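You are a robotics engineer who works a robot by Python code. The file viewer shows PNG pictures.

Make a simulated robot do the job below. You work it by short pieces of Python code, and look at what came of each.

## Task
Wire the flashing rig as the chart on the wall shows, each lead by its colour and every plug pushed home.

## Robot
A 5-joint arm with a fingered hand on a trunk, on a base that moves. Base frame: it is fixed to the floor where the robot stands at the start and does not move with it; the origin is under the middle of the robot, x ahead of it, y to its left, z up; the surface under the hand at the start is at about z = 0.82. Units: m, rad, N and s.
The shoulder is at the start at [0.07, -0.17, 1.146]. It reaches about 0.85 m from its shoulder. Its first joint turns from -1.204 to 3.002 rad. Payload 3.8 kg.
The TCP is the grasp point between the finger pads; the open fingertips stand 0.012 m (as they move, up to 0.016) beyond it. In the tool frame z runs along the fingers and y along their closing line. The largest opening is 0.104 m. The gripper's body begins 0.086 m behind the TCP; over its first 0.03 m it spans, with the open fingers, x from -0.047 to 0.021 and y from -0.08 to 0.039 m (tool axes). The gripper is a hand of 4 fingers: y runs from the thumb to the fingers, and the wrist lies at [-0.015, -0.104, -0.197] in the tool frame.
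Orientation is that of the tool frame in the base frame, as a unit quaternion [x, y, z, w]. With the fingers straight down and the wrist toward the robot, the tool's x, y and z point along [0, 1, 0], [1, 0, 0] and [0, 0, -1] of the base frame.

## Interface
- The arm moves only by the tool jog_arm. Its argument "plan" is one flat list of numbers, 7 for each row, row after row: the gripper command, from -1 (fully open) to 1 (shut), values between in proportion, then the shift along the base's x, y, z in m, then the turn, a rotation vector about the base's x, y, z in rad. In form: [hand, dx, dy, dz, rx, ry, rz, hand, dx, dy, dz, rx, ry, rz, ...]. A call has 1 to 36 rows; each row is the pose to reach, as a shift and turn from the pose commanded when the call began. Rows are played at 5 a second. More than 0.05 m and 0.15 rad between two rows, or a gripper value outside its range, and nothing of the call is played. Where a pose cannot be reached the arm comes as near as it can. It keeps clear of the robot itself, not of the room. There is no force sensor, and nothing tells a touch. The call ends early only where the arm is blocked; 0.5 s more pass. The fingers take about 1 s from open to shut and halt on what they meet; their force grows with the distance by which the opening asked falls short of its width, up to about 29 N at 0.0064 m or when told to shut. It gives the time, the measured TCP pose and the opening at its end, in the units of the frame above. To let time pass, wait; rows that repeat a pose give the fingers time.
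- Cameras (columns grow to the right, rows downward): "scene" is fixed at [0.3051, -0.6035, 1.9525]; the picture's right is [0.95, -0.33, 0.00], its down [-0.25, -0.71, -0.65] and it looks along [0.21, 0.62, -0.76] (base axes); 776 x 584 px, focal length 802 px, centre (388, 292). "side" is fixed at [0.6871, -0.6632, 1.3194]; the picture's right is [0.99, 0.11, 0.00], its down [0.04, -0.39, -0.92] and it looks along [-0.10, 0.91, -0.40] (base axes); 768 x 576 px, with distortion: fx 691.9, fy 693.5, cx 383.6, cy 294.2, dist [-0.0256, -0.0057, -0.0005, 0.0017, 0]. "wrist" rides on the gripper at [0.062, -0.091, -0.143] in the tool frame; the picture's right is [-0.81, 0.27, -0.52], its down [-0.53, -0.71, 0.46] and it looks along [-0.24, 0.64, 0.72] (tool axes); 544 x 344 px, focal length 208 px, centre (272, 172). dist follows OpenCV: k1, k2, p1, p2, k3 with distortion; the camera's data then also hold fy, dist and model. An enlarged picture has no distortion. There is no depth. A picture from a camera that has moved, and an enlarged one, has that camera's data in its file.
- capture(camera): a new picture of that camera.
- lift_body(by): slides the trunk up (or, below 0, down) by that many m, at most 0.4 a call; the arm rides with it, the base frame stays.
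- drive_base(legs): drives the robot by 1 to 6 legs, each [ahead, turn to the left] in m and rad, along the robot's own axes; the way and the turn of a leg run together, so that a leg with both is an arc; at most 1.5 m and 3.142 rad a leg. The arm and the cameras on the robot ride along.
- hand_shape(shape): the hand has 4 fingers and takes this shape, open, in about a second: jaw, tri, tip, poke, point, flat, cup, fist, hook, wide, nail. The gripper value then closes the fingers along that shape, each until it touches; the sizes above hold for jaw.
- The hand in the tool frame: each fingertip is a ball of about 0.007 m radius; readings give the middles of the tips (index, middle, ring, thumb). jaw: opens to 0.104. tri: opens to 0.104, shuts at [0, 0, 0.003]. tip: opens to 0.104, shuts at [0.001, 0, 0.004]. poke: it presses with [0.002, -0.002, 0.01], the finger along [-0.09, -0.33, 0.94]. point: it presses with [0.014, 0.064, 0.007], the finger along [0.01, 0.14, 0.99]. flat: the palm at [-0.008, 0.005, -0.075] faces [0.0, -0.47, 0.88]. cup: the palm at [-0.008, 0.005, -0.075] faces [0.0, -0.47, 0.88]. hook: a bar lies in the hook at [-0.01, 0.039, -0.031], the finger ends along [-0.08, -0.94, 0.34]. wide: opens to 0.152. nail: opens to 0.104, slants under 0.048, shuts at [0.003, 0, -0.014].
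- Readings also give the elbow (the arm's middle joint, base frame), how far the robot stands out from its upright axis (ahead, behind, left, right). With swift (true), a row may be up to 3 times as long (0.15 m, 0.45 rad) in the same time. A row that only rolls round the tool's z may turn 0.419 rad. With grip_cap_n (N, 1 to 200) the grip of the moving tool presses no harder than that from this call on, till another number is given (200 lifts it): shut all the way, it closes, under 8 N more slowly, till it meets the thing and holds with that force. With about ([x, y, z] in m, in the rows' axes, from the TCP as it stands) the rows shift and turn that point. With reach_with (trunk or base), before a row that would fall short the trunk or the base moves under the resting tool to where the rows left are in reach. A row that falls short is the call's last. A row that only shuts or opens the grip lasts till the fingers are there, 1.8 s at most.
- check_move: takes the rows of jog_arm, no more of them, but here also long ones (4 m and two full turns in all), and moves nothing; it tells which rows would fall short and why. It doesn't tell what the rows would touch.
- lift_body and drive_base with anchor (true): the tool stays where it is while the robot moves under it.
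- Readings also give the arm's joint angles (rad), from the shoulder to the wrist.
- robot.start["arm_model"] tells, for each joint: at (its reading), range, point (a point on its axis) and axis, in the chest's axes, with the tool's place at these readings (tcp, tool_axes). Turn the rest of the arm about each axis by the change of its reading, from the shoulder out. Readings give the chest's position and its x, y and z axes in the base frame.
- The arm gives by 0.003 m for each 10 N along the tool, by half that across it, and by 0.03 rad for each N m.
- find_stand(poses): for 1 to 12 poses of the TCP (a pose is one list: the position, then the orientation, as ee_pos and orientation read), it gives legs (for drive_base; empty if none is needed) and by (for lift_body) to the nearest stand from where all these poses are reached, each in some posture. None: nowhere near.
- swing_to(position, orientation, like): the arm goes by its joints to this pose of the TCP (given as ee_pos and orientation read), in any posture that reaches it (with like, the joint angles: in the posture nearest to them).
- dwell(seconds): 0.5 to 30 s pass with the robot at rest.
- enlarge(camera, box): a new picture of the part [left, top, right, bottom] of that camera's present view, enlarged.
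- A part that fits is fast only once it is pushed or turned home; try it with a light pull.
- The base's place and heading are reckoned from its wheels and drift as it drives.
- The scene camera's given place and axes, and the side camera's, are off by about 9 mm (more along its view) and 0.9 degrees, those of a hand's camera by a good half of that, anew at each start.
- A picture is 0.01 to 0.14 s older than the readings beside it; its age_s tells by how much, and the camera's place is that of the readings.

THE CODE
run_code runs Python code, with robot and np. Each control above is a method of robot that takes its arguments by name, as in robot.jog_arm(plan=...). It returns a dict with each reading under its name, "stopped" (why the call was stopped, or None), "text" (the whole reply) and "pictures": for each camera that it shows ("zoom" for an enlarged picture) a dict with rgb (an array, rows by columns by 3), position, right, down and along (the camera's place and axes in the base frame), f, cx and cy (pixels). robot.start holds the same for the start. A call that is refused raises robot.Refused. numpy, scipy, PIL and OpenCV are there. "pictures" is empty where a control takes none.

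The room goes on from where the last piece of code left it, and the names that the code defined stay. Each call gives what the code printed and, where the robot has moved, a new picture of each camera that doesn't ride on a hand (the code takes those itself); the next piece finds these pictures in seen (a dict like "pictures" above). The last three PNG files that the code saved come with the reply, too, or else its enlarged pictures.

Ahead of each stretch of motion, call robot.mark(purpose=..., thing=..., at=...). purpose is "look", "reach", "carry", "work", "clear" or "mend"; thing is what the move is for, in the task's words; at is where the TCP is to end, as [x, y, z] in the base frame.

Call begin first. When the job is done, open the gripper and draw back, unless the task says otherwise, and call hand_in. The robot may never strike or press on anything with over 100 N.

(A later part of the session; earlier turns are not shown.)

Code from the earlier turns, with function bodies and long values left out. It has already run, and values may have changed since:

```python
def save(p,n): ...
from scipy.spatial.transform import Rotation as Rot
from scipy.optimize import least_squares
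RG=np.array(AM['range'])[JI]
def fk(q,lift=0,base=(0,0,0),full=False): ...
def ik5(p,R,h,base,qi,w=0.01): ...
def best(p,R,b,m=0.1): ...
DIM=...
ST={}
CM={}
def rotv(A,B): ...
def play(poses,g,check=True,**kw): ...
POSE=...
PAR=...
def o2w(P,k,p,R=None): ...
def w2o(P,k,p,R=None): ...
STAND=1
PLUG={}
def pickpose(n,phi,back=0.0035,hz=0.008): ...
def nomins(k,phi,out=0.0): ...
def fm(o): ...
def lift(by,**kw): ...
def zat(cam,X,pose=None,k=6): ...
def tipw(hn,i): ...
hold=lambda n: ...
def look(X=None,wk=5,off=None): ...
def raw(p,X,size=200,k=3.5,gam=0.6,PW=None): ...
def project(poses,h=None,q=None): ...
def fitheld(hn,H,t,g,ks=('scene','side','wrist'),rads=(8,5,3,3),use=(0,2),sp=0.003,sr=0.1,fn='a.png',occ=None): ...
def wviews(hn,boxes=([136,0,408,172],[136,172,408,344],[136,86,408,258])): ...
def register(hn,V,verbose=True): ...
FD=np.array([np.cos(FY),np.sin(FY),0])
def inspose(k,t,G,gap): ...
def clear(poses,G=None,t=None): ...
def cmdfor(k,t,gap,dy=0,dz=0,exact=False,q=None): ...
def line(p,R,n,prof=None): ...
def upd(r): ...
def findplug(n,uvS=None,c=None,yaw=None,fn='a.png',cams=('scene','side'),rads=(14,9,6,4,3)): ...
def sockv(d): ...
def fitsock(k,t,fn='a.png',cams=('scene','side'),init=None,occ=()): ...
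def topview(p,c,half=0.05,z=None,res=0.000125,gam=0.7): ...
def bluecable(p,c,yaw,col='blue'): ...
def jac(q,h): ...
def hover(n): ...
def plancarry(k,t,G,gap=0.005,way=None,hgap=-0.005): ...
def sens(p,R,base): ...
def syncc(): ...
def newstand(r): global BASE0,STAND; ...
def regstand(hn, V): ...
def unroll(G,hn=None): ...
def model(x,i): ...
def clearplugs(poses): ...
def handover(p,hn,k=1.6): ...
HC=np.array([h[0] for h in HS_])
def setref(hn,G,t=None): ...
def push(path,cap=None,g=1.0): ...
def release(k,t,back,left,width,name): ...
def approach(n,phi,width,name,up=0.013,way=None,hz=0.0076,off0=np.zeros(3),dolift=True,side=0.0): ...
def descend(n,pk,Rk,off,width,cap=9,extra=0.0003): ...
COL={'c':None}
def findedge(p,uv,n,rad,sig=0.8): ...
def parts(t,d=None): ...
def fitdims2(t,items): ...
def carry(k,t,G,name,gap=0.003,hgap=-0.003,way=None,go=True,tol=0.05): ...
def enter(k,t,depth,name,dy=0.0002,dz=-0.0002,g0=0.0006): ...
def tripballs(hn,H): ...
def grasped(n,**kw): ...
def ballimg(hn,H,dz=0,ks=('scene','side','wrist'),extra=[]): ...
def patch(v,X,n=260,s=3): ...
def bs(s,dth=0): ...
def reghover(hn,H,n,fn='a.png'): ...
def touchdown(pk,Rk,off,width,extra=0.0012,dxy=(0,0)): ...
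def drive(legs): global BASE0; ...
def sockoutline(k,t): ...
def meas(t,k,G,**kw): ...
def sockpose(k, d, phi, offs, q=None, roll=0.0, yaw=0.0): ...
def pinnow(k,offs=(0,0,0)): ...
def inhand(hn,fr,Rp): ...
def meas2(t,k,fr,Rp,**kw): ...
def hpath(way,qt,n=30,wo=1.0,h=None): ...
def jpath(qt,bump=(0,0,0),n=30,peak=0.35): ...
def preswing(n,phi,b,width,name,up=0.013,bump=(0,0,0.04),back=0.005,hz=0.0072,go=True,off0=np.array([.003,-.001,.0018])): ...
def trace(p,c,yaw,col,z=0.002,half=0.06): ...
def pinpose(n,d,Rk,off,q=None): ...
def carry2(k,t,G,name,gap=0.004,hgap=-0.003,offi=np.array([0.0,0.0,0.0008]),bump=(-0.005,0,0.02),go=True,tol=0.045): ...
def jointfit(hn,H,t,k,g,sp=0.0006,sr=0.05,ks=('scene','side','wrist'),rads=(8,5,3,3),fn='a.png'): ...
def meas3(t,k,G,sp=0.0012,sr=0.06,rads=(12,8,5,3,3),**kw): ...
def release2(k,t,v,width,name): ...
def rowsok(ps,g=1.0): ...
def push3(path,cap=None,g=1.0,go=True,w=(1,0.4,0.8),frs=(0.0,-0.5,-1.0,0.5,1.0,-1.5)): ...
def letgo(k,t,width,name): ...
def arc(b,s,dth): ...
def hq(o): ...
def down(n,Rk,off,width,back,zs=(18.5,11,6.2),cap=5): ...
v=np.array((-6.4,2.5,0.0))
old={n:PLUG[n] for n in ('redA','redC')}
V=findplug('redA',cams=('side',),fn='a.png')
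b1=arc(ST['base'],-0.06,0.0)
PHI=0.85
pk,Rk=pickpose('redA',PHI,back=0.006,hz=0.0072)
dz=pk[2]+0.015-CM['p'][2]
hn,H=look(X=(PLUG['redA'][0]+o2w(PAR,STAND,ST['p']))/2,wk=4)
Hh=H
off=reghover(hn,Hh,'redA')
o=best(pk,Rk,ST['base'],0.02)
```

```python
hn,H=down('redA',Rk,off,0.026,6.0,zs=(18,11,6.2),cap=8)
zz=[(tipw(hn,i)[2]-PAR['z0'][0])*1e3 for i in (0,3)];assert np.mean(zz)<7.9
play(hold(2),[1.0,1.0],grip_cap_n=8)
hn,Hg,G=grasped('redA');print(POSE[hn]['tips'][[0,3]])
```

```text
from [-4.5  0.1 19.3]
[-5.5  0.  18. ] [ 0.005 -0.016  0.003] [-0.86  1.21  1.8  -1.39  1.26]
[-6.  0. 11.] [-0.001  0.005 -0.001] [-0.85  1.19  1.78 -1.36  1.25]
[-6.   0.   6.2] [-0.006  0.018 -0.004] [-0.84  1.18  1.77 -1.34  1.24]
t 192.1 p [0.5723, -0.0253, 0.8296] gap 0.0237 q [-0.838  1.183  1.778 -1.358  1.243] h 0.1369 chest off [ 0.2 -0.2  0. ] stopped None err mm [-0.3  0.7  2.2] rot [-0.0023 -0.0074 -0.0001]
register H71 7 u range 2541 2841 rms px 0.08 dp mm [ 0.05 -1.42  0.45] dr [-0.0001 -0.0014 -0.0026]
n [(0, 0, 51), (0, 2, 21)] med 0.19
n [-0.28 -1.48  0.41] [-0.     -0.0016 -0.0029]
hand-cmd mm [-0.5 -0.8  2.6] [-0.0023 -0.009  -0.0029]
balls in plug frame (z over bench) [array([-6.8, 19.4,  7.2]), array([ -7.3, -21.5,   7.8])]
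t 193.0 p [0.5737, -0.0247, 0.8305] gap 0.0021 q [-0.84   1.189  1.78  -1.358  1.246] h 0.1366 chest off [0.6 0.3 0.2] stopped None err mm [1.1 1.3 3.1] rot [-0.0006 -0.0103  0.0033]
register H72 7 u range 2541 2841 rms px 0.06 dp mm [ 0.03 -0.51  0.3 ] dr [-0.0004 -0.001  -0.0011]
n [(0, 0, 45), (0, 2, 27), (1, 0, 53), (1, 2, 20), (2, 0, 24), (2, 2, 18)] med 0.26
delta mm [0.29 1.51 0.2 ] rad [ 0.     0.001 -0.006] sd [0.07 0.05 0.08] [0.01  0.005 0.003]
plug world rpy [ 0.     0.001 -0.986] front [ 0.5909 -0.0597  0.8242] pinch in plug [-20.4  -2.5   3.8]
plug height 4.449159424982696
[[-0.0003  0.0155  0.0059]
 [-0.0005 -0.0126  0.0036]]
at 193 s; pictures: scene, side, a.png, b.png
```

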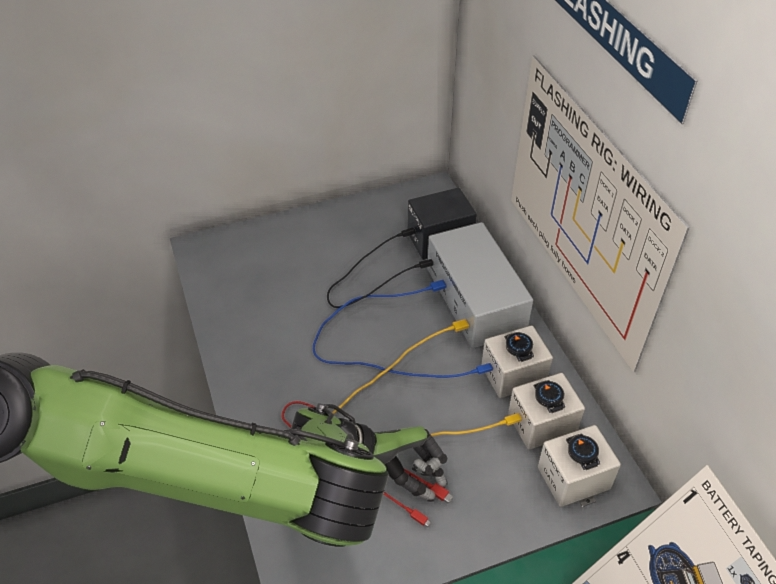

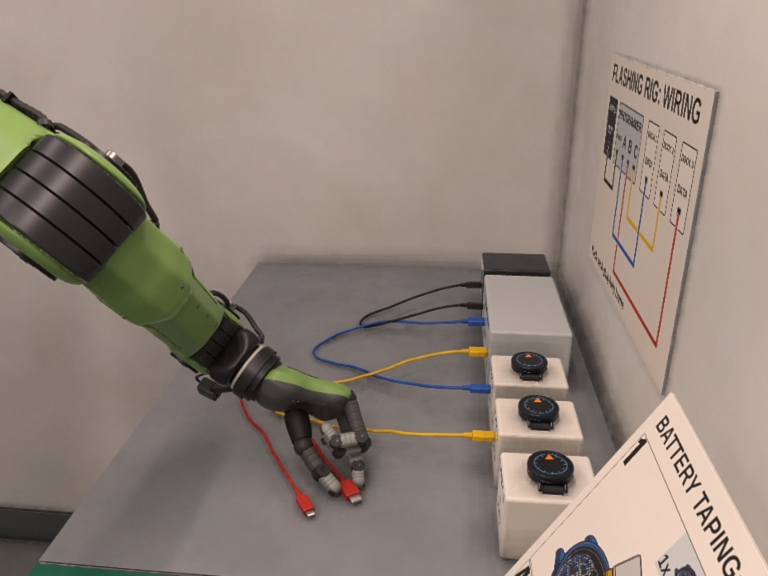

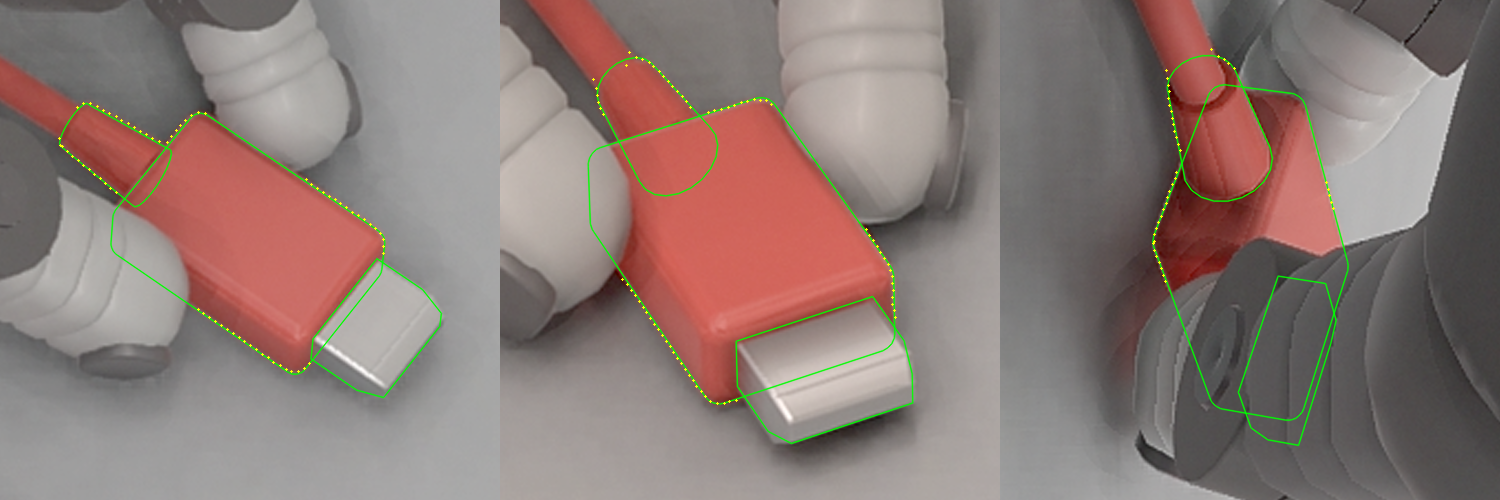

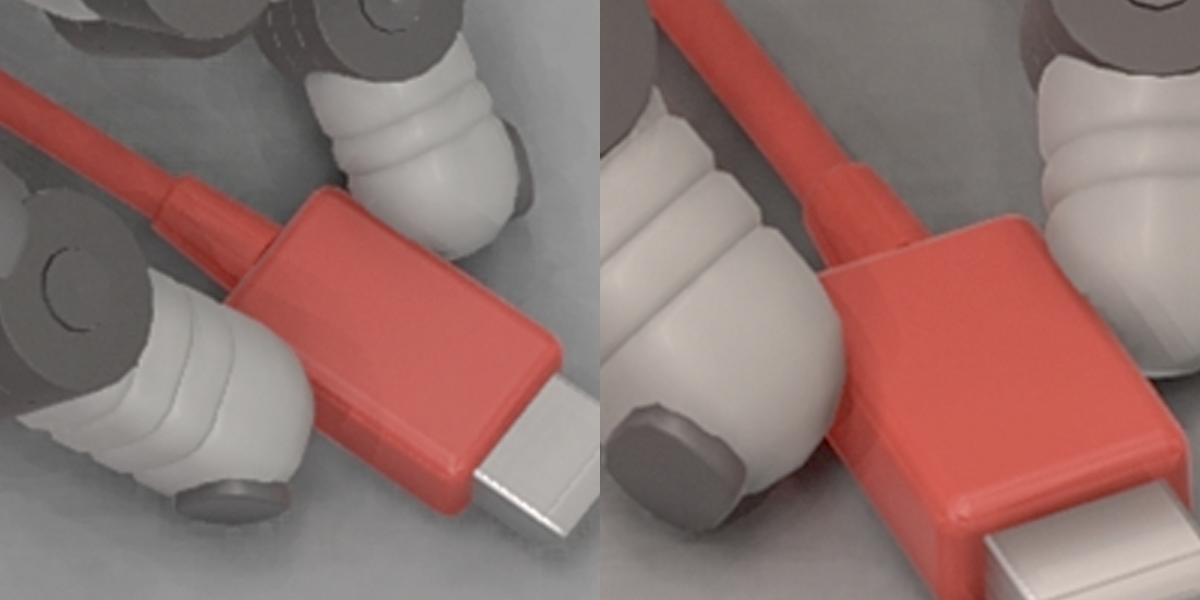

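```python
def posture(pw,G,q=None,wy=0.1,yaw=-1.0):
    tgt=w2o(PAR,STAND,np.array(pw))
    def f(x):
        a,b=fk(x,ST['h'],ST['base']);e=Rot.from_matrix(b@G[1]).as_euler('xyz');return np.r_[(a+b@G[0]-tgt)*100,e[0],e[1],wy*(e[2]-yaw)]
    r=least_squares(f,ST['q'] if q is None else q,bounds=(RG[:,0]+.08,RG[:,1]-.08));a,b=fk(r.x,ST['h'],ST['base'])
    print(pw,r.x.round(2),Rot.from_matrix(b@G[1]).as_euler('xyz').round(2),(r.fun[:3]*10).round(1));return r.x
for pw in ([0.42,-0.04,0.87],[0.42,-0.06,0.85],[0.41,-0.02,0.87],[0.42,-0.04,0.90],[0.44,-0.05,0.87]): posture(pw,G)
qt=posture([0.42,-0.05,0.87],G)
poses=jpath(qt,bump=(0.02,0,0.03),peak=0.3);print(clear(poses,G,'A'))
print(np.array([np.r_[o2w(PAR,STAND,p_+R_@G[0]),Rot.from_matrix(R_@G[1]).as_euler('xyz'),o2w(PAR,STAND,p_+R_@HC[18])] for p_,R_ in poses]).round(3));print(rowsok(poses))
```

```text
[0.42, -0.04, 0.87] [-0.77  1.01  2.33 -1.93  1.19] [-0.07  0.09 -1.08] [ 0. -0.  0.]
[0.42, -0.06, 0.85] [-0.76  0.95  2.25 -1.93  1.23] [-0.07  0.08 -1.19] [ 0. -0.  0.]
[0.41, -0.02, 0.87] [-0.71  0.96  2.35 -1.93  1.11] [-0.1   0.13 -1.04] [ 0. -0.  0.]
[0.42, -0.04, 0.9] [-0.86  1.12  2.43 -1.93  1.07] [-0.16 -0.01 -0.86] [ 0.5  0.1 -0.6]
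[0.44, -0.05, 0.87] [-0.78  1.03  2.27 -1.93  1.23] [-0.04  0.05 -1.11] [ 0. -0.  0.]
[0.42, -0.05, 0.87] [-0.81  1.02  2.33 -1.93  1.23] [-0.07  0.08 -1.09] [ 0. -0.  0.]
((np.float64(0.1452), 0, 7, 3), (np.float64(0.0081), 0, 1))
[[ 0.584 -0.059  0.832 -0.01  -0.03  -0.945  0.41   0.031  0.883]
 [ 0.569 -0.055  0.852 -0.022 -0.087 -0.924  0.392  0.033  0.894]
 [ 0.536 -0.051  0.869 -0.032 -0.106 -0.928  0.359  0.039  0.909]
 [ 0.498 -0.049  0.873 -0.038 -0.06  -0.964  0.326  0.046  0.922]
 [ 0.459 -0.049  0.871 -0.048  0.012 -1.021  0.296  0.053  0.933]
 [ 0.433 -0.049  0.87  -0.06   0.06  -1.066  0.276  0.057  0.941]
 [ 0.42  -0.05   0.87  -0.067  0.082 -1.089  0.267  0.058  0.945]]
(True, 'every row is in reach\nfingertips at the last pose, as now bent (base frame): [[0.422, -0.015, 0.874], [0.393, ')
at 193 s; pictures: scene, side
```

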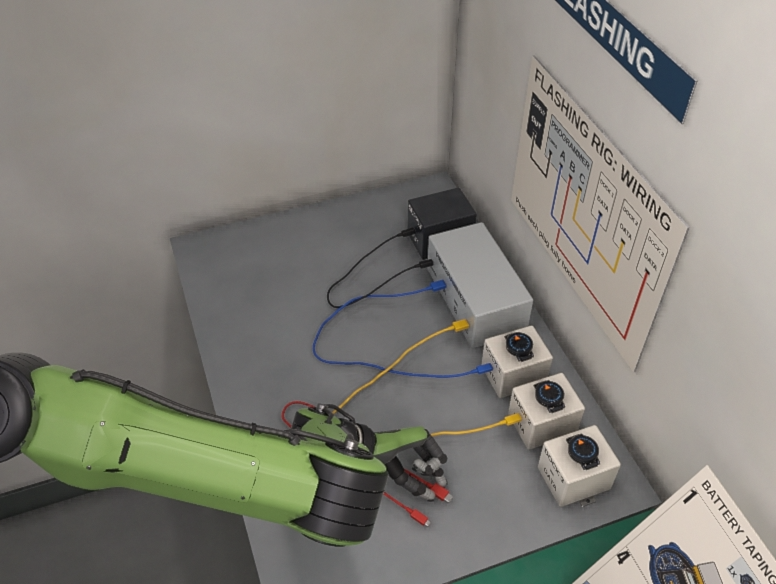

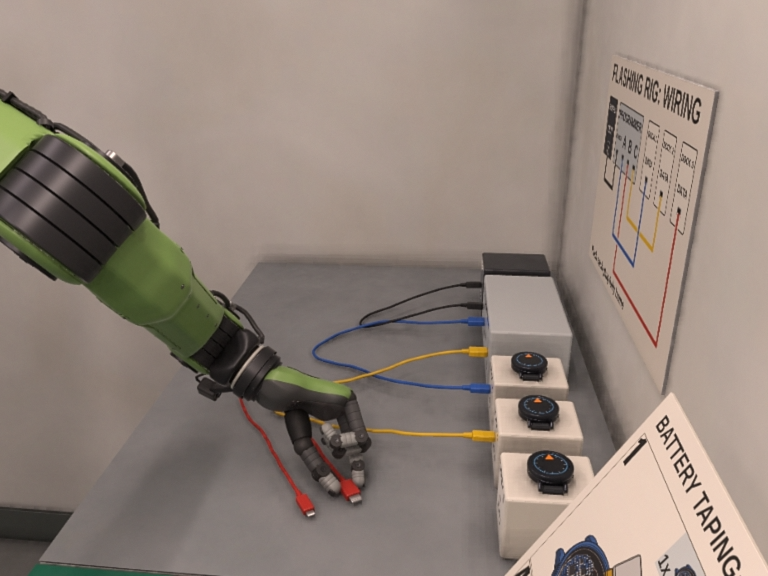

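```python
robot.mark(purpose='carry',thing='wide red plug',at=inspose('B','A',G,0.005)[0].tolist())
lift(0.262-ST['h'])
print(ST['r']['fingertips'])
poses=jpath(qt,bump=(0.0,-0.005,0.0),peak=0.5)
play(poses,1.0)
hn,H=look();H['V']=wviews(hn);register(hn,H['V'])
G=fitheld(hn,H,'A',G,ks=('side','wrist'),use=(0,2),sp=.0015,sr=.12,rads=(16,12,8,5,3,3));print(POSE[hn]['tips'][[0,3]],POSE[hn]['gap'])
save(zat('side',np.array([0.46,0.08,0.86]),k=2.5)['rgb'],'b.png')
```

```text
t 195.0 p [0.5732, -0.0248, 0.9536] gap 0.0079 q [-0.848  1.194  1.785 -1.36   1.257] h 0.26 chest off [ 1.3 -0.9  0. ] stopped None err mm [0.6 1.2 0.8] rot [-0.0006 -0.0103  0.0033]
[[0.0003, 0.0154, 0.0054], [-0.0092, -0.0031, -0.0543], [-0.0248, -0.0059, -0.061], [0.0, -0.0137, 0.0036]]
t 197.0 p [0.4059, -0.0196, 1.0052] gap 0.0071 q [-0.808  1.028  2.339 -1.936  1.239] h 0.2601 chest off [ 1.  -1.  -0.1] stopped None err mm [ 0.2 -1.1  3.2] rot [-0.0006 -0.0074 -0.0013]
register H73 25 u range 2541 4166 rms px 0.05 dp mm [-0.26 -1.03  0.22] dr [-0.0029 -0.0009 -0.0029]
n [(0, 0, 56), (0, 2, 14), (1, 0, 25), (1, 2, 23)] med 0.28
delta mm [-0.32 -1.12  0.29] rad [-0.015 -0.083 -0.028] sd [0.11 0.03 0.07] [0.009 0.005 0.003]
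plug world rpy [-0.077 -0.009 -1.14 ] front [ 0.4186 -0.0526  0.9984] pinch in plug [-19.8  -1.6   4.2]
[[ 0.0003  0.0154  0.0054]
 [ 0.0002 -0.0131  0.0025]] 0.0071
at 197 s; pictures: scene, side, a.png, b.png
```

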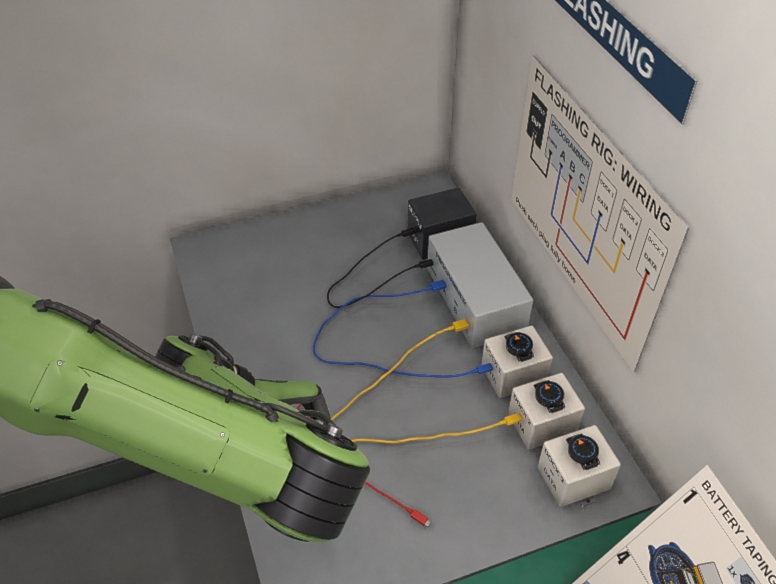

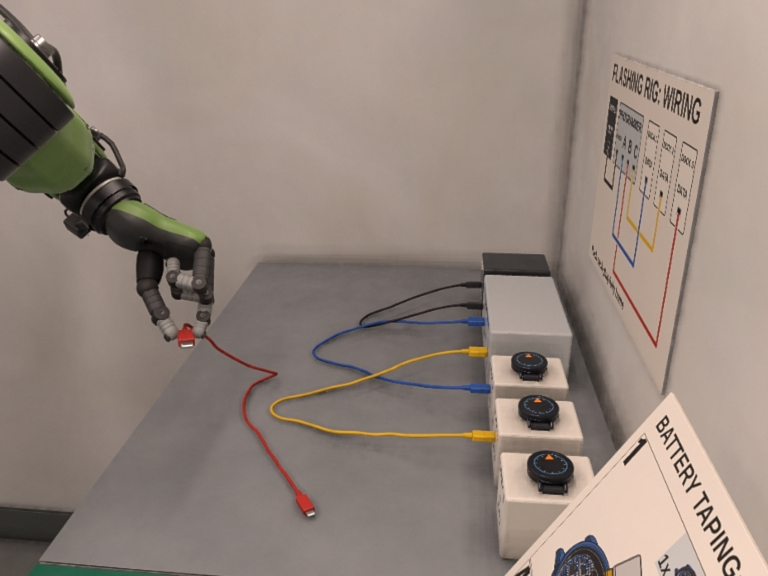

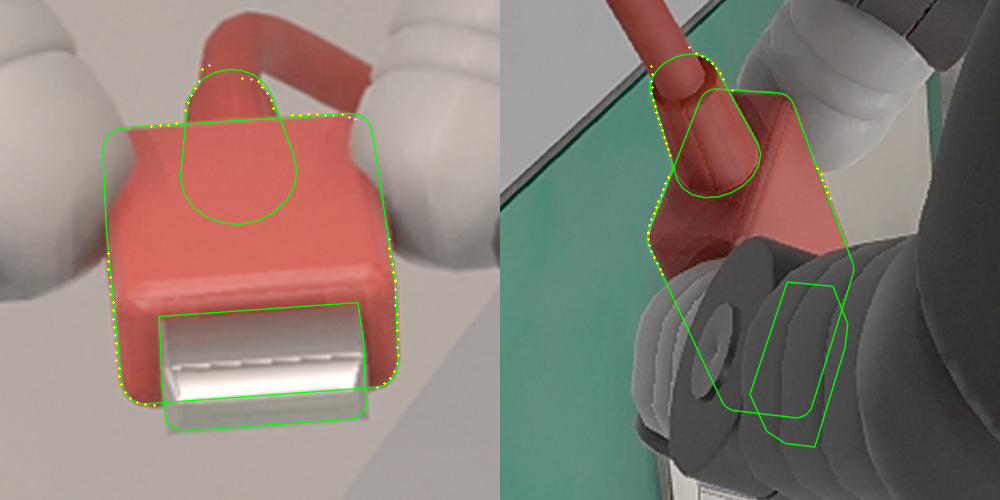

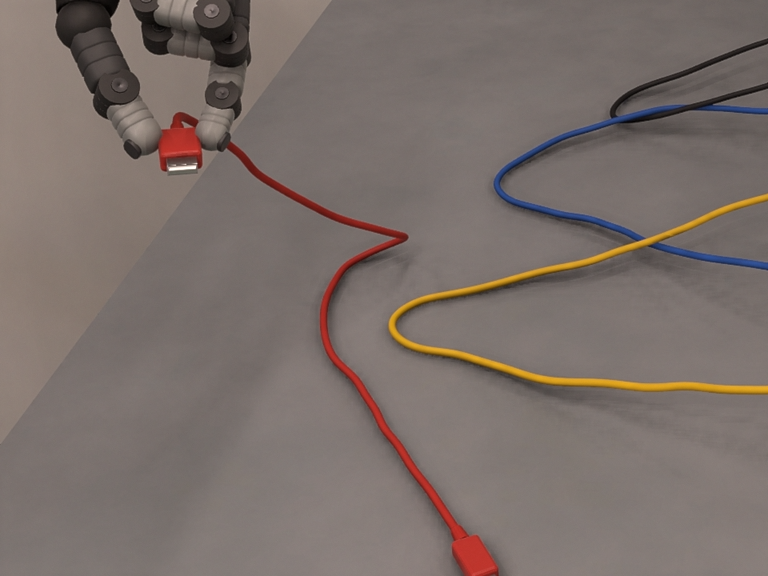

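```python
for s,dth in ((0.14,0.14),(0.16,0.14),(0.18,0.14),(0.16,0.1),(0.19,0.1),(0.14,0.18),(0.16,0.18)):
    b=arc(ST['base'],s,dth);pm,Rm=inspose('B','A',G,-0.006);o=best(pm,Rm,b,0.03);p2,R2=inspose('B','A',G,-0.018);o2=best(p2,R2,b,0.03)
    print(s,dth,b.round(3),hq(o),'|',hq(o2),sens(pm,Rm,b))
ph=inspose('B','A',G,-0.009);print(clearplugs([ph]),clear([ph]))
```

```text
0.14 0.14 [-0.059  0.062  1.524] 0.261 q1 -0.30 q4 0.65 q6  0.31 | 0.241 q1 -0.34 q4 0.68 q6  0.29 (np.float64(0.261), array([-1.63, -0.61]), array([ 0.183, -0.386, -0.206]), 'rad/10mm 0.034')
0.16 0.14 [-0.057  0.082  1.524] 0.276 q1 -0.27 q4 0.54 q6  0.39 | 0.257 q1 -0.31 q4 0.58 q6  0.38 (np.float64(0.276), array([-1.5 , -0.38]), array([ 0.093, -0.304, -0.203]), 'rad/10mm 0.040')
0.18 0.14 [-0.055  0.102  1.524] 0.286 q1 -0.24 q4 0.44 q6  0.48 | 0.269 q1 -0.28 q4 0.48 q6  0.46 (np.float64(0.286), array([-1.37, -0.2 ]), array([ 0.017, -0.226, -0.19 ]), 'rad/10mm 0.046')
0.16 0.1 [-0.054  0.082  1.484] 0.267 q1 -0.30 q4 0.68 q6  0.30 | 0.248 q1 -0.34 q4 0.72 q6  0.29 (np.float64(0.267), array([-1.61, -0.59]), array([ 0.187, -0.402, -0.221]), 'rad/10mm 0.032')
0.19 0.1 [-0.05   0.112  1.484] 0.288 q1 -0.26 q4 0.53 q6  0.43 | 0.271 q1 -0.30 q4 0.57 q6  0.41 (np.float64(0.288), array([-1.42, -0.29]), array([ 0.062, -0.283, -0.21 ]), 'rad/10mm 0.040')
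0.14 0.18 [-0.062  0.063  1.564] 0.268 q1 -0.26 q4 0.51 q6  0.40 | 0.250 q1 -0.30 q4 0.55 q6  0.38 (np.float64(0.268), array([-1.52, -0.39]), array([ 0.084, -0.287, -0.19 ]), 'rad/10mm 0.043')
0.16 0.18 [-0.06   0.083  1.564] 0.278 q1 -0.24 q4 0.41 q6  0.48 | 0.261 q1 -0.28 q4 0.45 q6  0.46 (np.float64(0.278), array([-1.39, -0.2 ]), array([ 0.007, -0.208, -0.178]), 'rad/10mm 0.051')
(0.0088, 0, 3, 'C') ((np.float64(0.0105), 0, 1, 1), (np.float64(0.0416), 0, 1))
at 197 s; pictures: none, as the robot has not moved
```

```python
r=drive([[0.155,0.145]])
hn,H=look();H['V']=wviews(hn);regstand(hn,H['V']);register(hn,H['V'])
G=fitheld(hn,H,'A',G,ks=('side','wrist'),use=(0,2),sp=.0015,sr=.12,rads=(16,12,8,5,3,3));print(POSE[hn]['tips'][[0,3]],POSE[hn]['gap'])
pm,Rm=inspose('B','A',G,-0.006);print(hq(best(pm,Rm,ST['base'],0.03)),ST['h'],ST['r']['chest axes'])
```

```text
None [-0.0571, 0.0776, 1.526] 199.1
cmd - reading mm [ 0.2  1.3 -1.3]
stand [ 0.0064 -0.0158 -0.0275] change [-0.0011  0.002  -0.0019] n 34 rms 0.06 [-0.      0.     -0.0002 -0.0017  0.     -0.    ]
register H74 35 u range 175 4246 rms px 0.06 dp mm [-0.02  0.04 -0.16] dr [-0.0017 -0.     -0.    ]
n [(0, 0, 31), (0, 2, 8), (1, 0, 22), (1, 2, 22)] med 0.26
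delta mm [-0.11  0.12 -0.1 ] rad [-0.003  0.043  0.011] sd [0.15 0.11 0.1 ] [0.011 0.007 0.009]
plug world rpy [-0.081  0.036 -0.99 ] front [0.432  0.1693 0.9983] pinch in plug [-19.9  -1.7   3.9]
[[ 0.0003  0.0154  0.0054]
 [ 0.0002 -0.0131  0.0025]] 0.0072
0.285 q1 -0.16 q4 0.42 q6  0.44 0.26049999999999995 [[0.0489, 0.9988, 0.0011], [-0.9988, 0.0489, 0.0003], [0.0002, -0.0011, 1.0]]
at 199 s; pictures: scene, side, a.png
```

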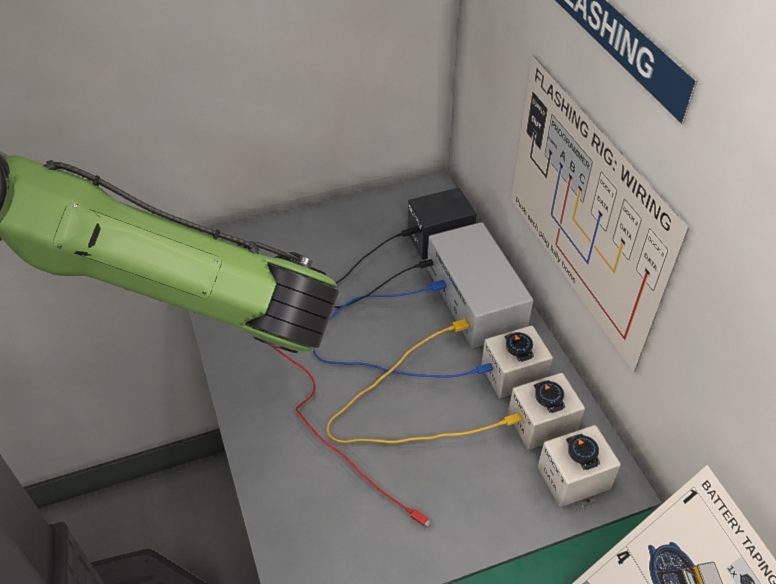

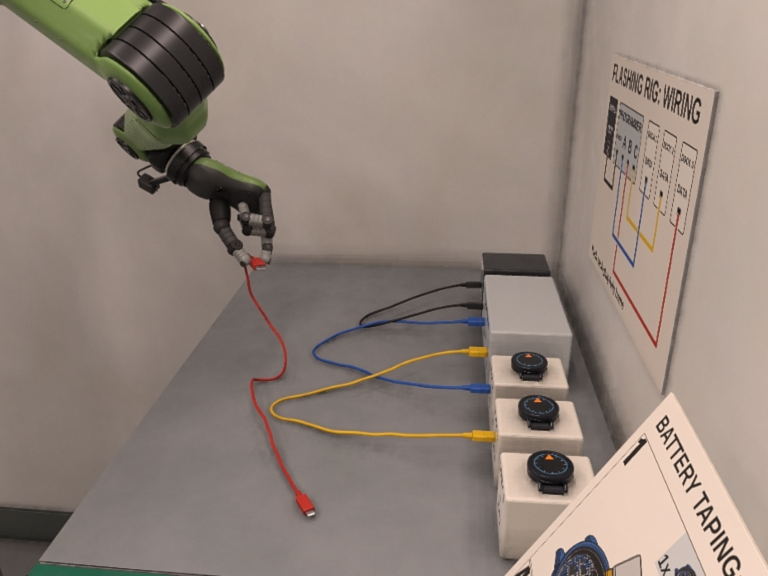

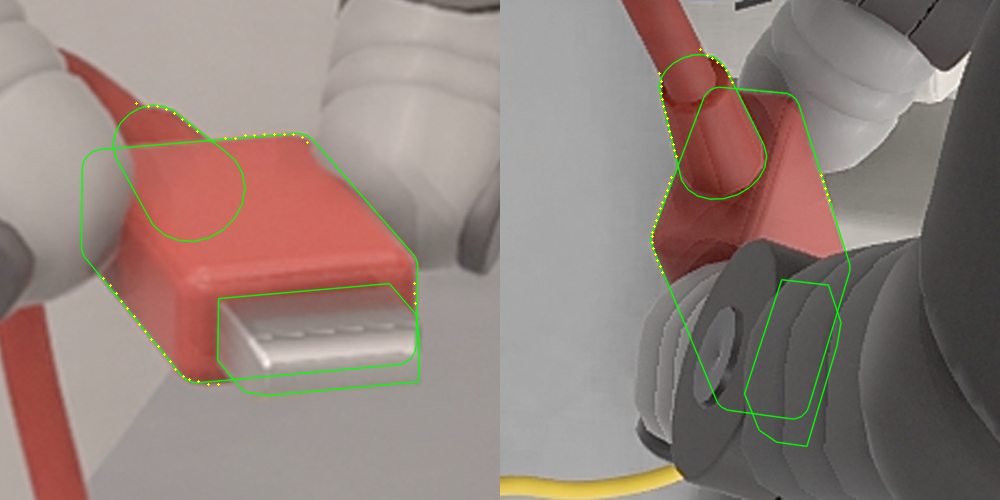

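```python
import inspect
from PIL import Image
a=robot.capture(camera='scene')['pictures']['scene']['rgb'];b=robot.capture(camera='side')['pictures']['side']['rgb']
Image.fromarray(a).save('a.png');Image.fromarray(b).save('b.png')
```

```text
at 199 s; pictures: a.png, b.png
```

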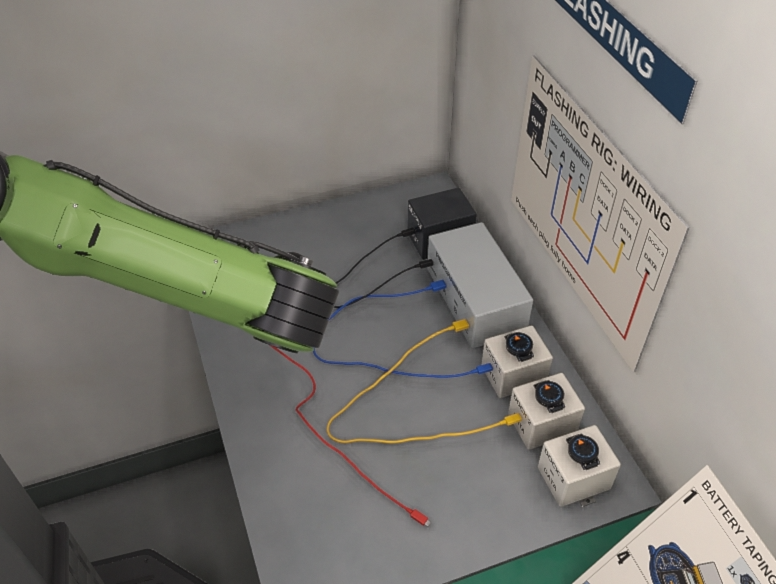

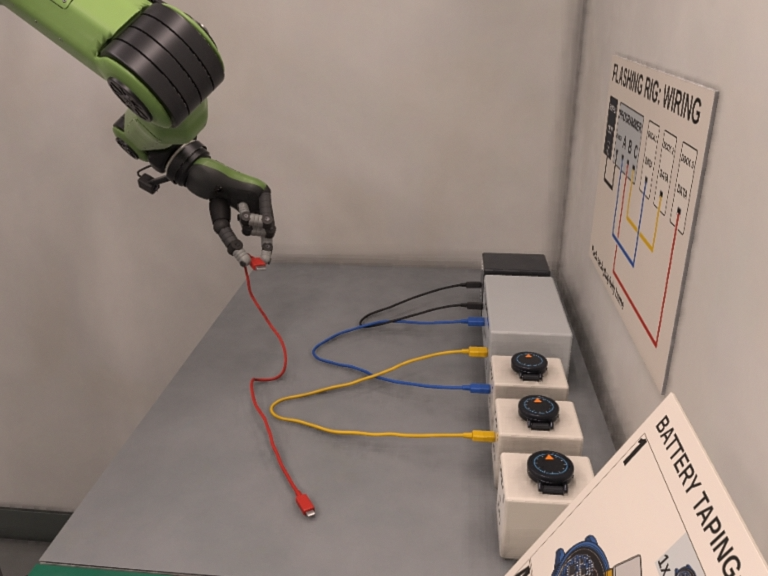

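```python
for gp in (0.005,0,-0.006,-0.012):
    pm,Rm=inspose('B','A',G,gp);om=best(pm,Rm,ST['base'],0.03);print(gp,fm(om),sens(pm,Rm,ST['base']))
    for h in (0.2605,0.27,0.28):
        q1,e,er=ik5(pm,Rm,h,ST['base'],om['q']);print('   ',h,q1.round(2),er.round(3),e.round(4))
print(DIM)
```

```text
0.005 ([-0.12, 0.82, 0.36, 0.47, 0.02], 0.3) (np.float64(0.3), array([-1.27, -0.17]), array([-0.02 , -0.167, -0.177]), 'rad/10mm 0.052')
    0.2605 [-0.42  0.97  0.77  0.26  0.29] [-0.052  0.079  0.034] [ 0.  0. -0.]
    0.27 [-0.36  0.93  0.7   0.3   0.23] [-0.037  0.064  0.033] [ 0.  0. -0.]
    0.28 [-0.29  0.9   0.61  0.35  0.17] [-0.021  0.047  0.029] [ 0.  0. -0.]
0 ([-0.14, 0.84, 0.39, 0.45, 0.04], 0.293) (np.float64(0.293), array([-1.33, -0.2 ]), array([-0.003, -0.192, -0.185]), 'rad/10mm 0.050')
    0.2605 [-0.39  0.96  0.72  0.29  0.27] [-0.041  0.067  0.032] [ 0.  0. -0.]
    0.27 [-0.33  0.92  0.65  0.33  0.21] [-0.026  0.051  0.029] [ 0.  0. -0.]
    0.28 [-0.26  0.89  0.55  0.38  0.14] [-0.012  0.032  0.022] [ 0.  0. -0.]
-0.006 ([-0.16, 0.86, 0.42, 0.44, 0.07], 0.285) (np.float64(0.285), array([-1.4 , -0.25]), array([ 0.018, -0.221, -0.194]), 'rad/10mm 0.048')
    0.2605 [-0.35  0.95  0.67  0.32  0.24] [-0.028  0.052  0.028] [ 0.  0. -0.]
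    0.27 [-0.28  0.91  0.59  0.36  0.17] [-0.015  0.034  0.022] [ 0.  0. -0.]
    0.28 [-0.21  0.87  0.48  0.41  0.11] [-0.003  0.013  0.01 ] [ 0.  0. -0.]
-0.012 ([-0.18, 0.88, 0.45, 0.42, 0.09], 0.277) (np.float64(0.277), array([-1.46, -0.29]), array([ 0.039, -0.246, -0.199]), 'rad/10mm 0.046')
    0.2605 [-0.31  0.94  0.61  0.35  0.21] [-0.016  0.034  0.021] [ 0.  0. -0.]
    0.27 [-0.24  0.9   0.52  0.39  0.14] [-0.005  0.015  0.011] [ 0.  0. -0.]
    0.28 [-0.15  0.86  0.41  0.43  0.07] [ 0.001 -0.008 -0.007] [-0. -0.  0.]
{'A': {'L': np.float64(0.025518837974703768), 'W': np.float64(0.016764808042048444), 'H': np.float64(0.008508939250198522), 'r': 0.0014, 'nl': 0.009, 'nw': 0.012, 'nh': 0.0045, 'cl': 0.003, 'cw': 0.0007, 'ch': 0.0008, 'b0': np.float64(0.003630688690009463), 'b1': np.float64(0.002722233779535696), 'bl': np.float64(0.010439835953512158)}, 'C': {'L': np.float64(0.025382297140563843), 'W': np.float64(0.012684032143665022), 'H': np.float64(0.007602347037174529), 'r': 0.0014, 'nl': 0.0065, 'nw': 0.0083, 'nh': 0.0026, 'cl': 0.0025, 'cw': 0.0007, 'ch': 0.0007, 'b0': np.float64(0.0036585747309153373), 'b1': np.float64(0.00269116383672167), 'bl': np.float64(0.010546049457820865)}, 'K': {'L': 0.0253, 'W': 0.0104, 'H': 0.0103, 'r': 0.0012, 'nl': 0.0095, 'nw': 0.0055, 'nh': 0.0055, 'cl': 0.003, 'cw': 0.0014, 'ch': 0.0014}}
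at 199 s; pictures: none, as the robot has not moved
```

```python
p,R=inspose('B','A',G,0.005)
robot.mark(purpose='carry',thing='wide red plug',at=p.tolist())
lift(0.28-ST['h'])
BASE0=ST['braw'];ST['base']=BASE0;print(BASE0)
hn,H=look();H['V']=wviews(hn,([120,0,392,172],[120,172,392,344]));
try:
    regstand(hn,H['V'])
except Exception as e: print('regstand',e)
poses=carry2('B','A',G,'wide red plug',bump=(-0.03,-0.005,0.035),gap=0.006,hgap=-0.006)
print(rowsok(poses))
```

```text
t 200.0 p [0.4129, 0.1995, 1.0248] gap 0.0072 q [-0.808  1.031  2.34  -1.939  1.239] h 0.2781 chest off [ 0.6  1.3 -0.1] stopped None err mm [1.  0.9 0.5] rot [-0.0002 -0.002  -0.0013]
(np.float64(-0.0565412), np.float64(0.07629856), np.float64(1.5217767572640446))
stand [ 0.0055 -0.0165 -0.0256] change [-0.0009 -0.0007  0.0019] n 24 rms 0.04 [-0.     -0.      0.0001 -0.0021 -0.0008  0.0001]
([-0.16, 0.86, 0.42, 0.44, 0.07], 0.284) dh 0.0061192551478716495 (np.float64(0.285), array([-1.4 , -0.24]), array([ 0.017, -0.219, -0.193]), 'rad/10mm 0.048')
13 er [-0.0245  0.0514  0.0308] step 0.09860208629596284 ((np.float64(0.0065), 12, 21, 1), (np.float64(0.0396), 12, 21)) (0.0124, 12, 3, 'C')
[[ 0.436  0.176  1.011 -0.096  0.039 -0.926]
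 [ 0.446  0.189  1.    -0.126  0.042 -0.853]
 [ 0.462  0.207  0.986 -0.167  0.043 -0.74 ]
 [ 0.481  0.223  0.973 -0.202  0.04  -0.626]
 [ 0.502  0.238  0.961 -0.235  0.036 -0.51 ]
 [ 0.525  0.251  0.948 -0.265  0.035 -0.394]
 [ 0.552  0.263  0.935 -0.289  0.041 -0.276]
 [ 0.582  0.273  0.921 -0.298  0.062 -0.158]
 [ 0.617  0.279  0.904 -0.268  0.103 -0.053]
 [ 0.652  0.282  0.887 -0.186  0.138 -0.001]
 [ 0.688  0.279  0.872 -0.093  0.128  0.035]
 [ 0.711  0.273  0.864 -0.04   0.085  0.063]
 [ 0.721  0.269  0.863 -0.021  0.053  0.081]]
(True, 'every row is in reach\nfingertips at the last pose, as now bent (base frame): [[0.693, 0.3, 0.867], [0.66, 0.27')
at 200 s; pictures: scene, side, 936_zoom.png, 937_zoom.png, 938_zoom.png
```

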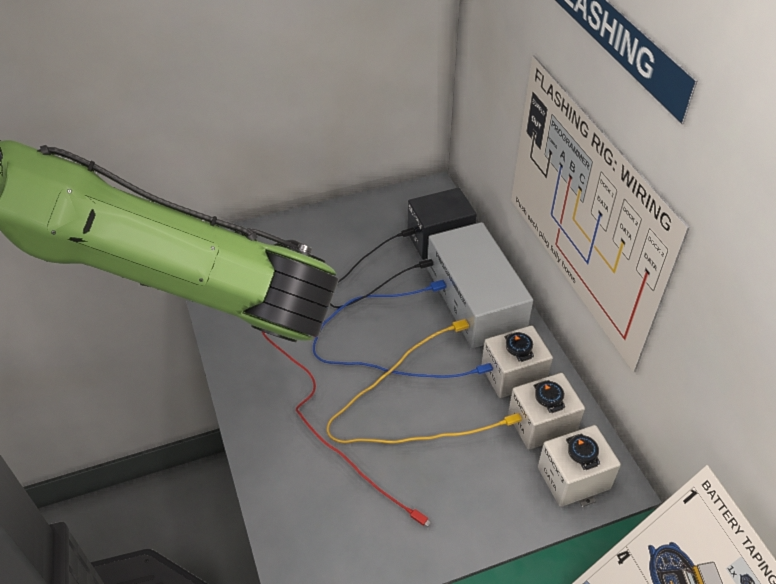

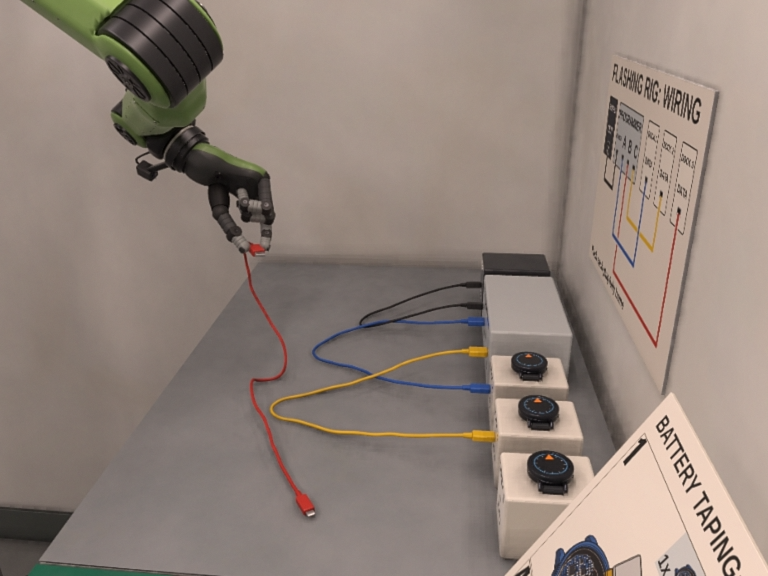

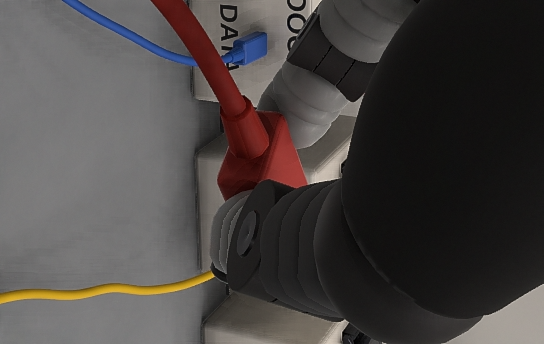

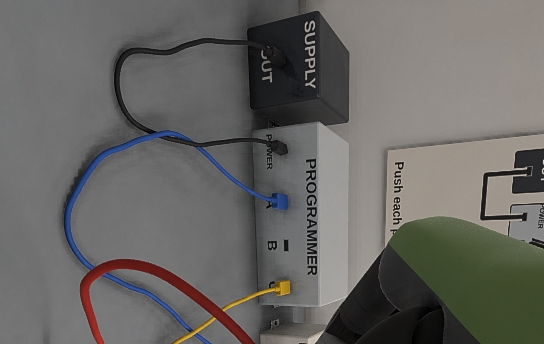

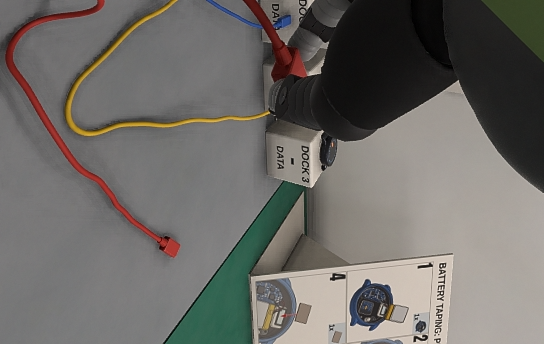

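```python
play(poses,1.0)
hn,H=look();H['V']=wviews(hn,([120,0,392,172],[120,172,392,344]));regstand(hn,H['V']);register(hn,H['V'])
G1=jointfit(hn,H,'A','B',G,sp=.001,sr=.07,rads=(16,12,8,5,3,3))
save(np.hstack([raw(H[c],PAR['XB']-0.012*FD,220,3.2,PW=[sockoutline('B','A')]) for c in('scene','side')]),'b.png')
```

```text
t 203.0 p [0.6885, 0.2846, 0.873] gap 0.0091 q [-0.295  0.895  0.613  0.344  0.168] h 0.2818 chest off [-0.5 -0.4  0. ] stopped None err mm [-2.  -0.3  2.4] rot [ 0.0004 -0.0028 -0.0029]
stand [ 0.0055 -0.0133 -0.0279] change [ 0.      0.0032 -0.0023] n 5 rms 0.03 [-0.      0.0001 -0.0004 -0.0005  0.0001 -0.0002]
register H76 5 u range 262 1869 rms px 0.03 dp mm [-0.    0.06 -0.38] dr [-0.0005  0.0001 -0.0002]
n [(0, 0, 24), (1, 0, 33), (2, 0, 22), (2, 2, 19)] med 0.22
in-hand change [-0.13 -0.09 -0.06] [-0.004  0.014  0.015] n [ 0.22  0.04 -0.55] [-0.0002 -0.0029  0.0012] pinch [-19.9  -1.5   3.9]
>> tip along -7.91 left 3.85 up -0.85 | front along -16.88 left 3.48 up -0.30 | rpy [-0.024  0.061  0.041]
hand-cmd mm [-1.8 -0.2  1.9]
at 203 s; pictures: scene, side, a.png, b.png
```

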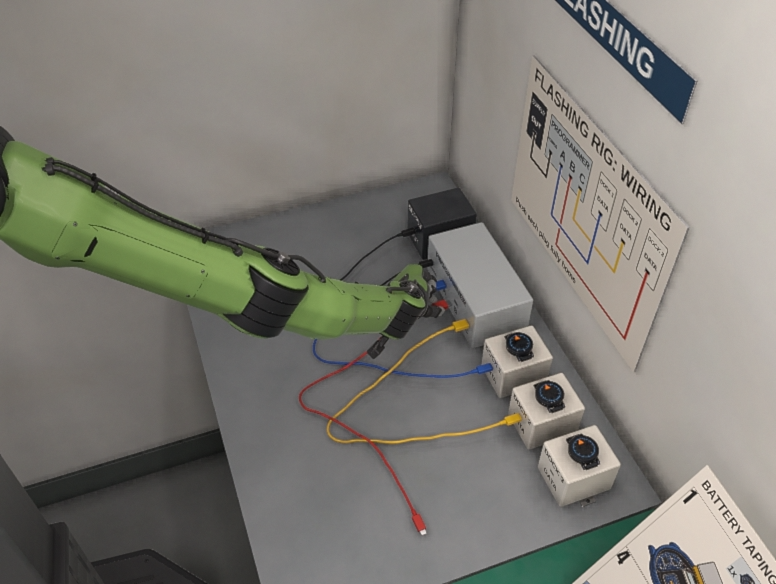

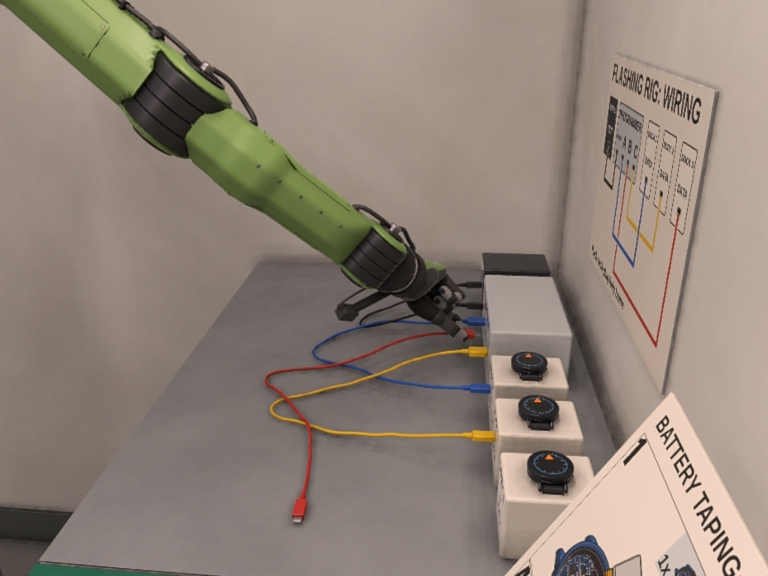

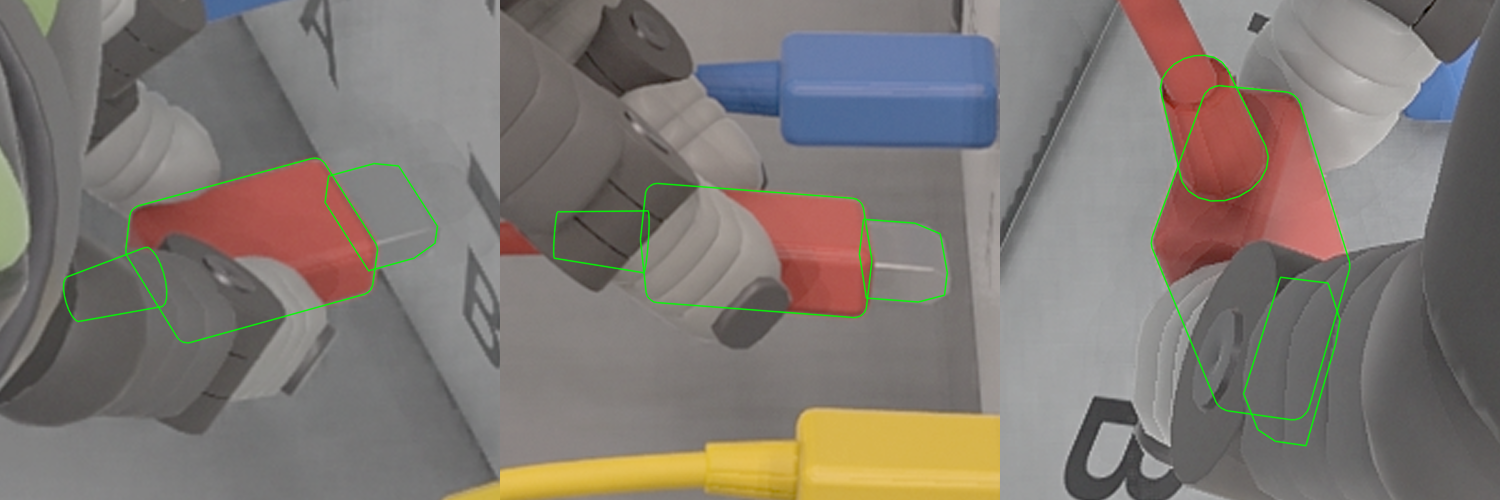

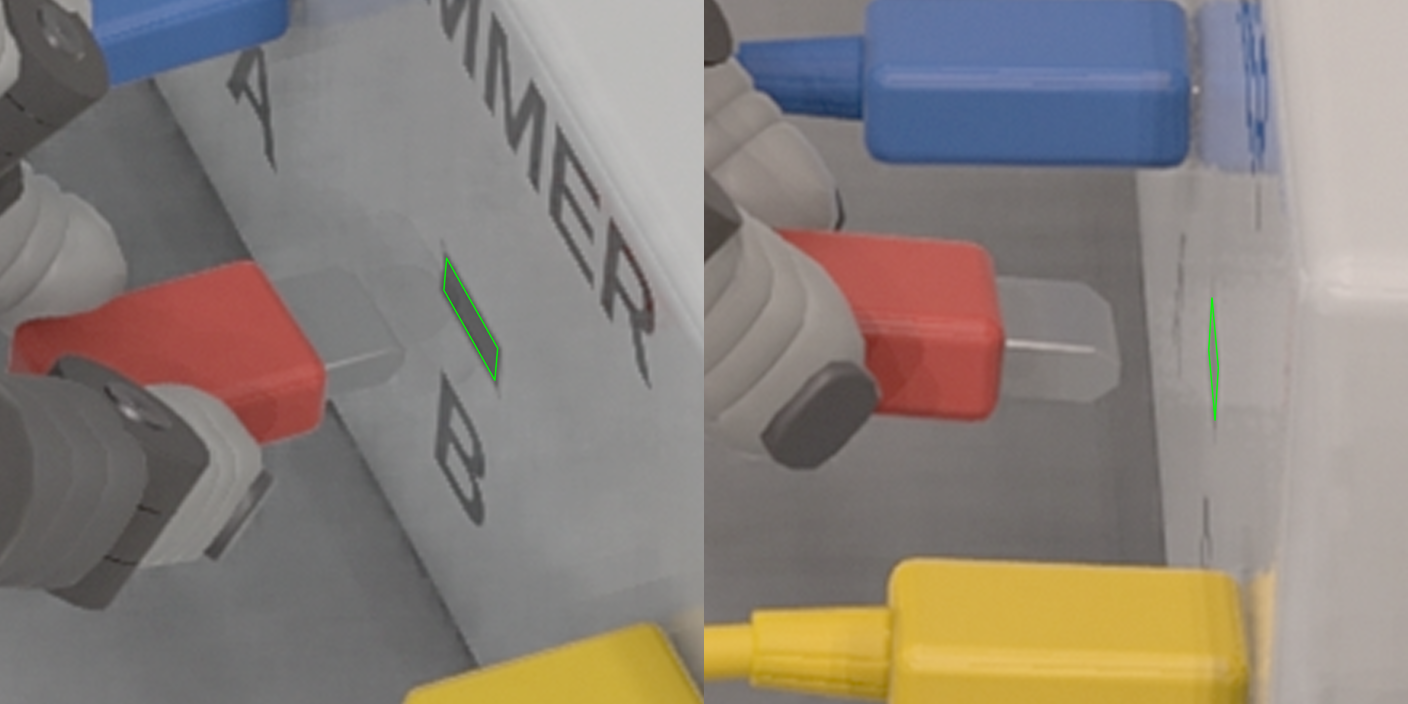

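```python
G=G1
robot.mark(purpose='work',thing='wide red plug',at=cmdfor('B','A',-DIM['A']['nl'],exact=True)[0].tolist())
pa,Ra=cmdfor('B','A',0.0015,0,-0.0002);print(((pa-CM['p'])*1e3).round(1),rotv(Ra,CM['R']).round(3),cmdfor.er.round(3))
ps=line(pa,Ra,3);ps=project(ps[:-1])+[ps[-1]];print(rowsok(ps))
play(ps,1.0)
hn,H,G=meas3('A','B',G)
```

```text
[ 6.4 -3.2 -0. ] [ 0.016 -0.021 -0.013] [-0.013  0.038  0.029]
(True, 'every row is in reach\nfingertips at the last pose, as now bent (base frame): [[0.699, 0.297, 0.866], [0.664, 0')
t 204.1 p [0.6988, 0.2831, 0.8704] gap 0.0091 q [-0.255  0.89   0.543  0.387  0.148] h 0.2797 chest off [ 0.5 -0.9  0. ] stopped None err mm [ 1.9  1.4 -0.2] rot [-0.0017  0.0047 -0.0017]
register H77 4 u range 262 1869 rms px 0.06 dp mm [-0.56 -0.45  0.49] dr [-0.0001  0.0004  0.0036]
n [(0, 0, 23), (1, 0, 32), (2, 0, 23), (2, 2, 20)] med 0.23
in-hand change [-0.36 -0.05  0.08] [-0.006 -0.002  0.013] n [-1.14 -0.81  0.38] [ 0.0008 -0.001   0.0021] pinch [-19.5  -1.5   3.8]
>> tip along 0.66 left 1.08 up -1.95 | front along -8.32 left 0.69 up -1.54 | rpy [-0.015  0.046  0.044]
hand-cmd mm [0.7 0.6 0.2]
[[0.0008, 0.014, 0.0052], [0.0002, -0.0131, 0.0025]] balls [[-27.2, 13.1, 2.1], [-27.6, -14.1, 4.0]]
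at 204 s; pictures: scene, side, a.png, b.png
```

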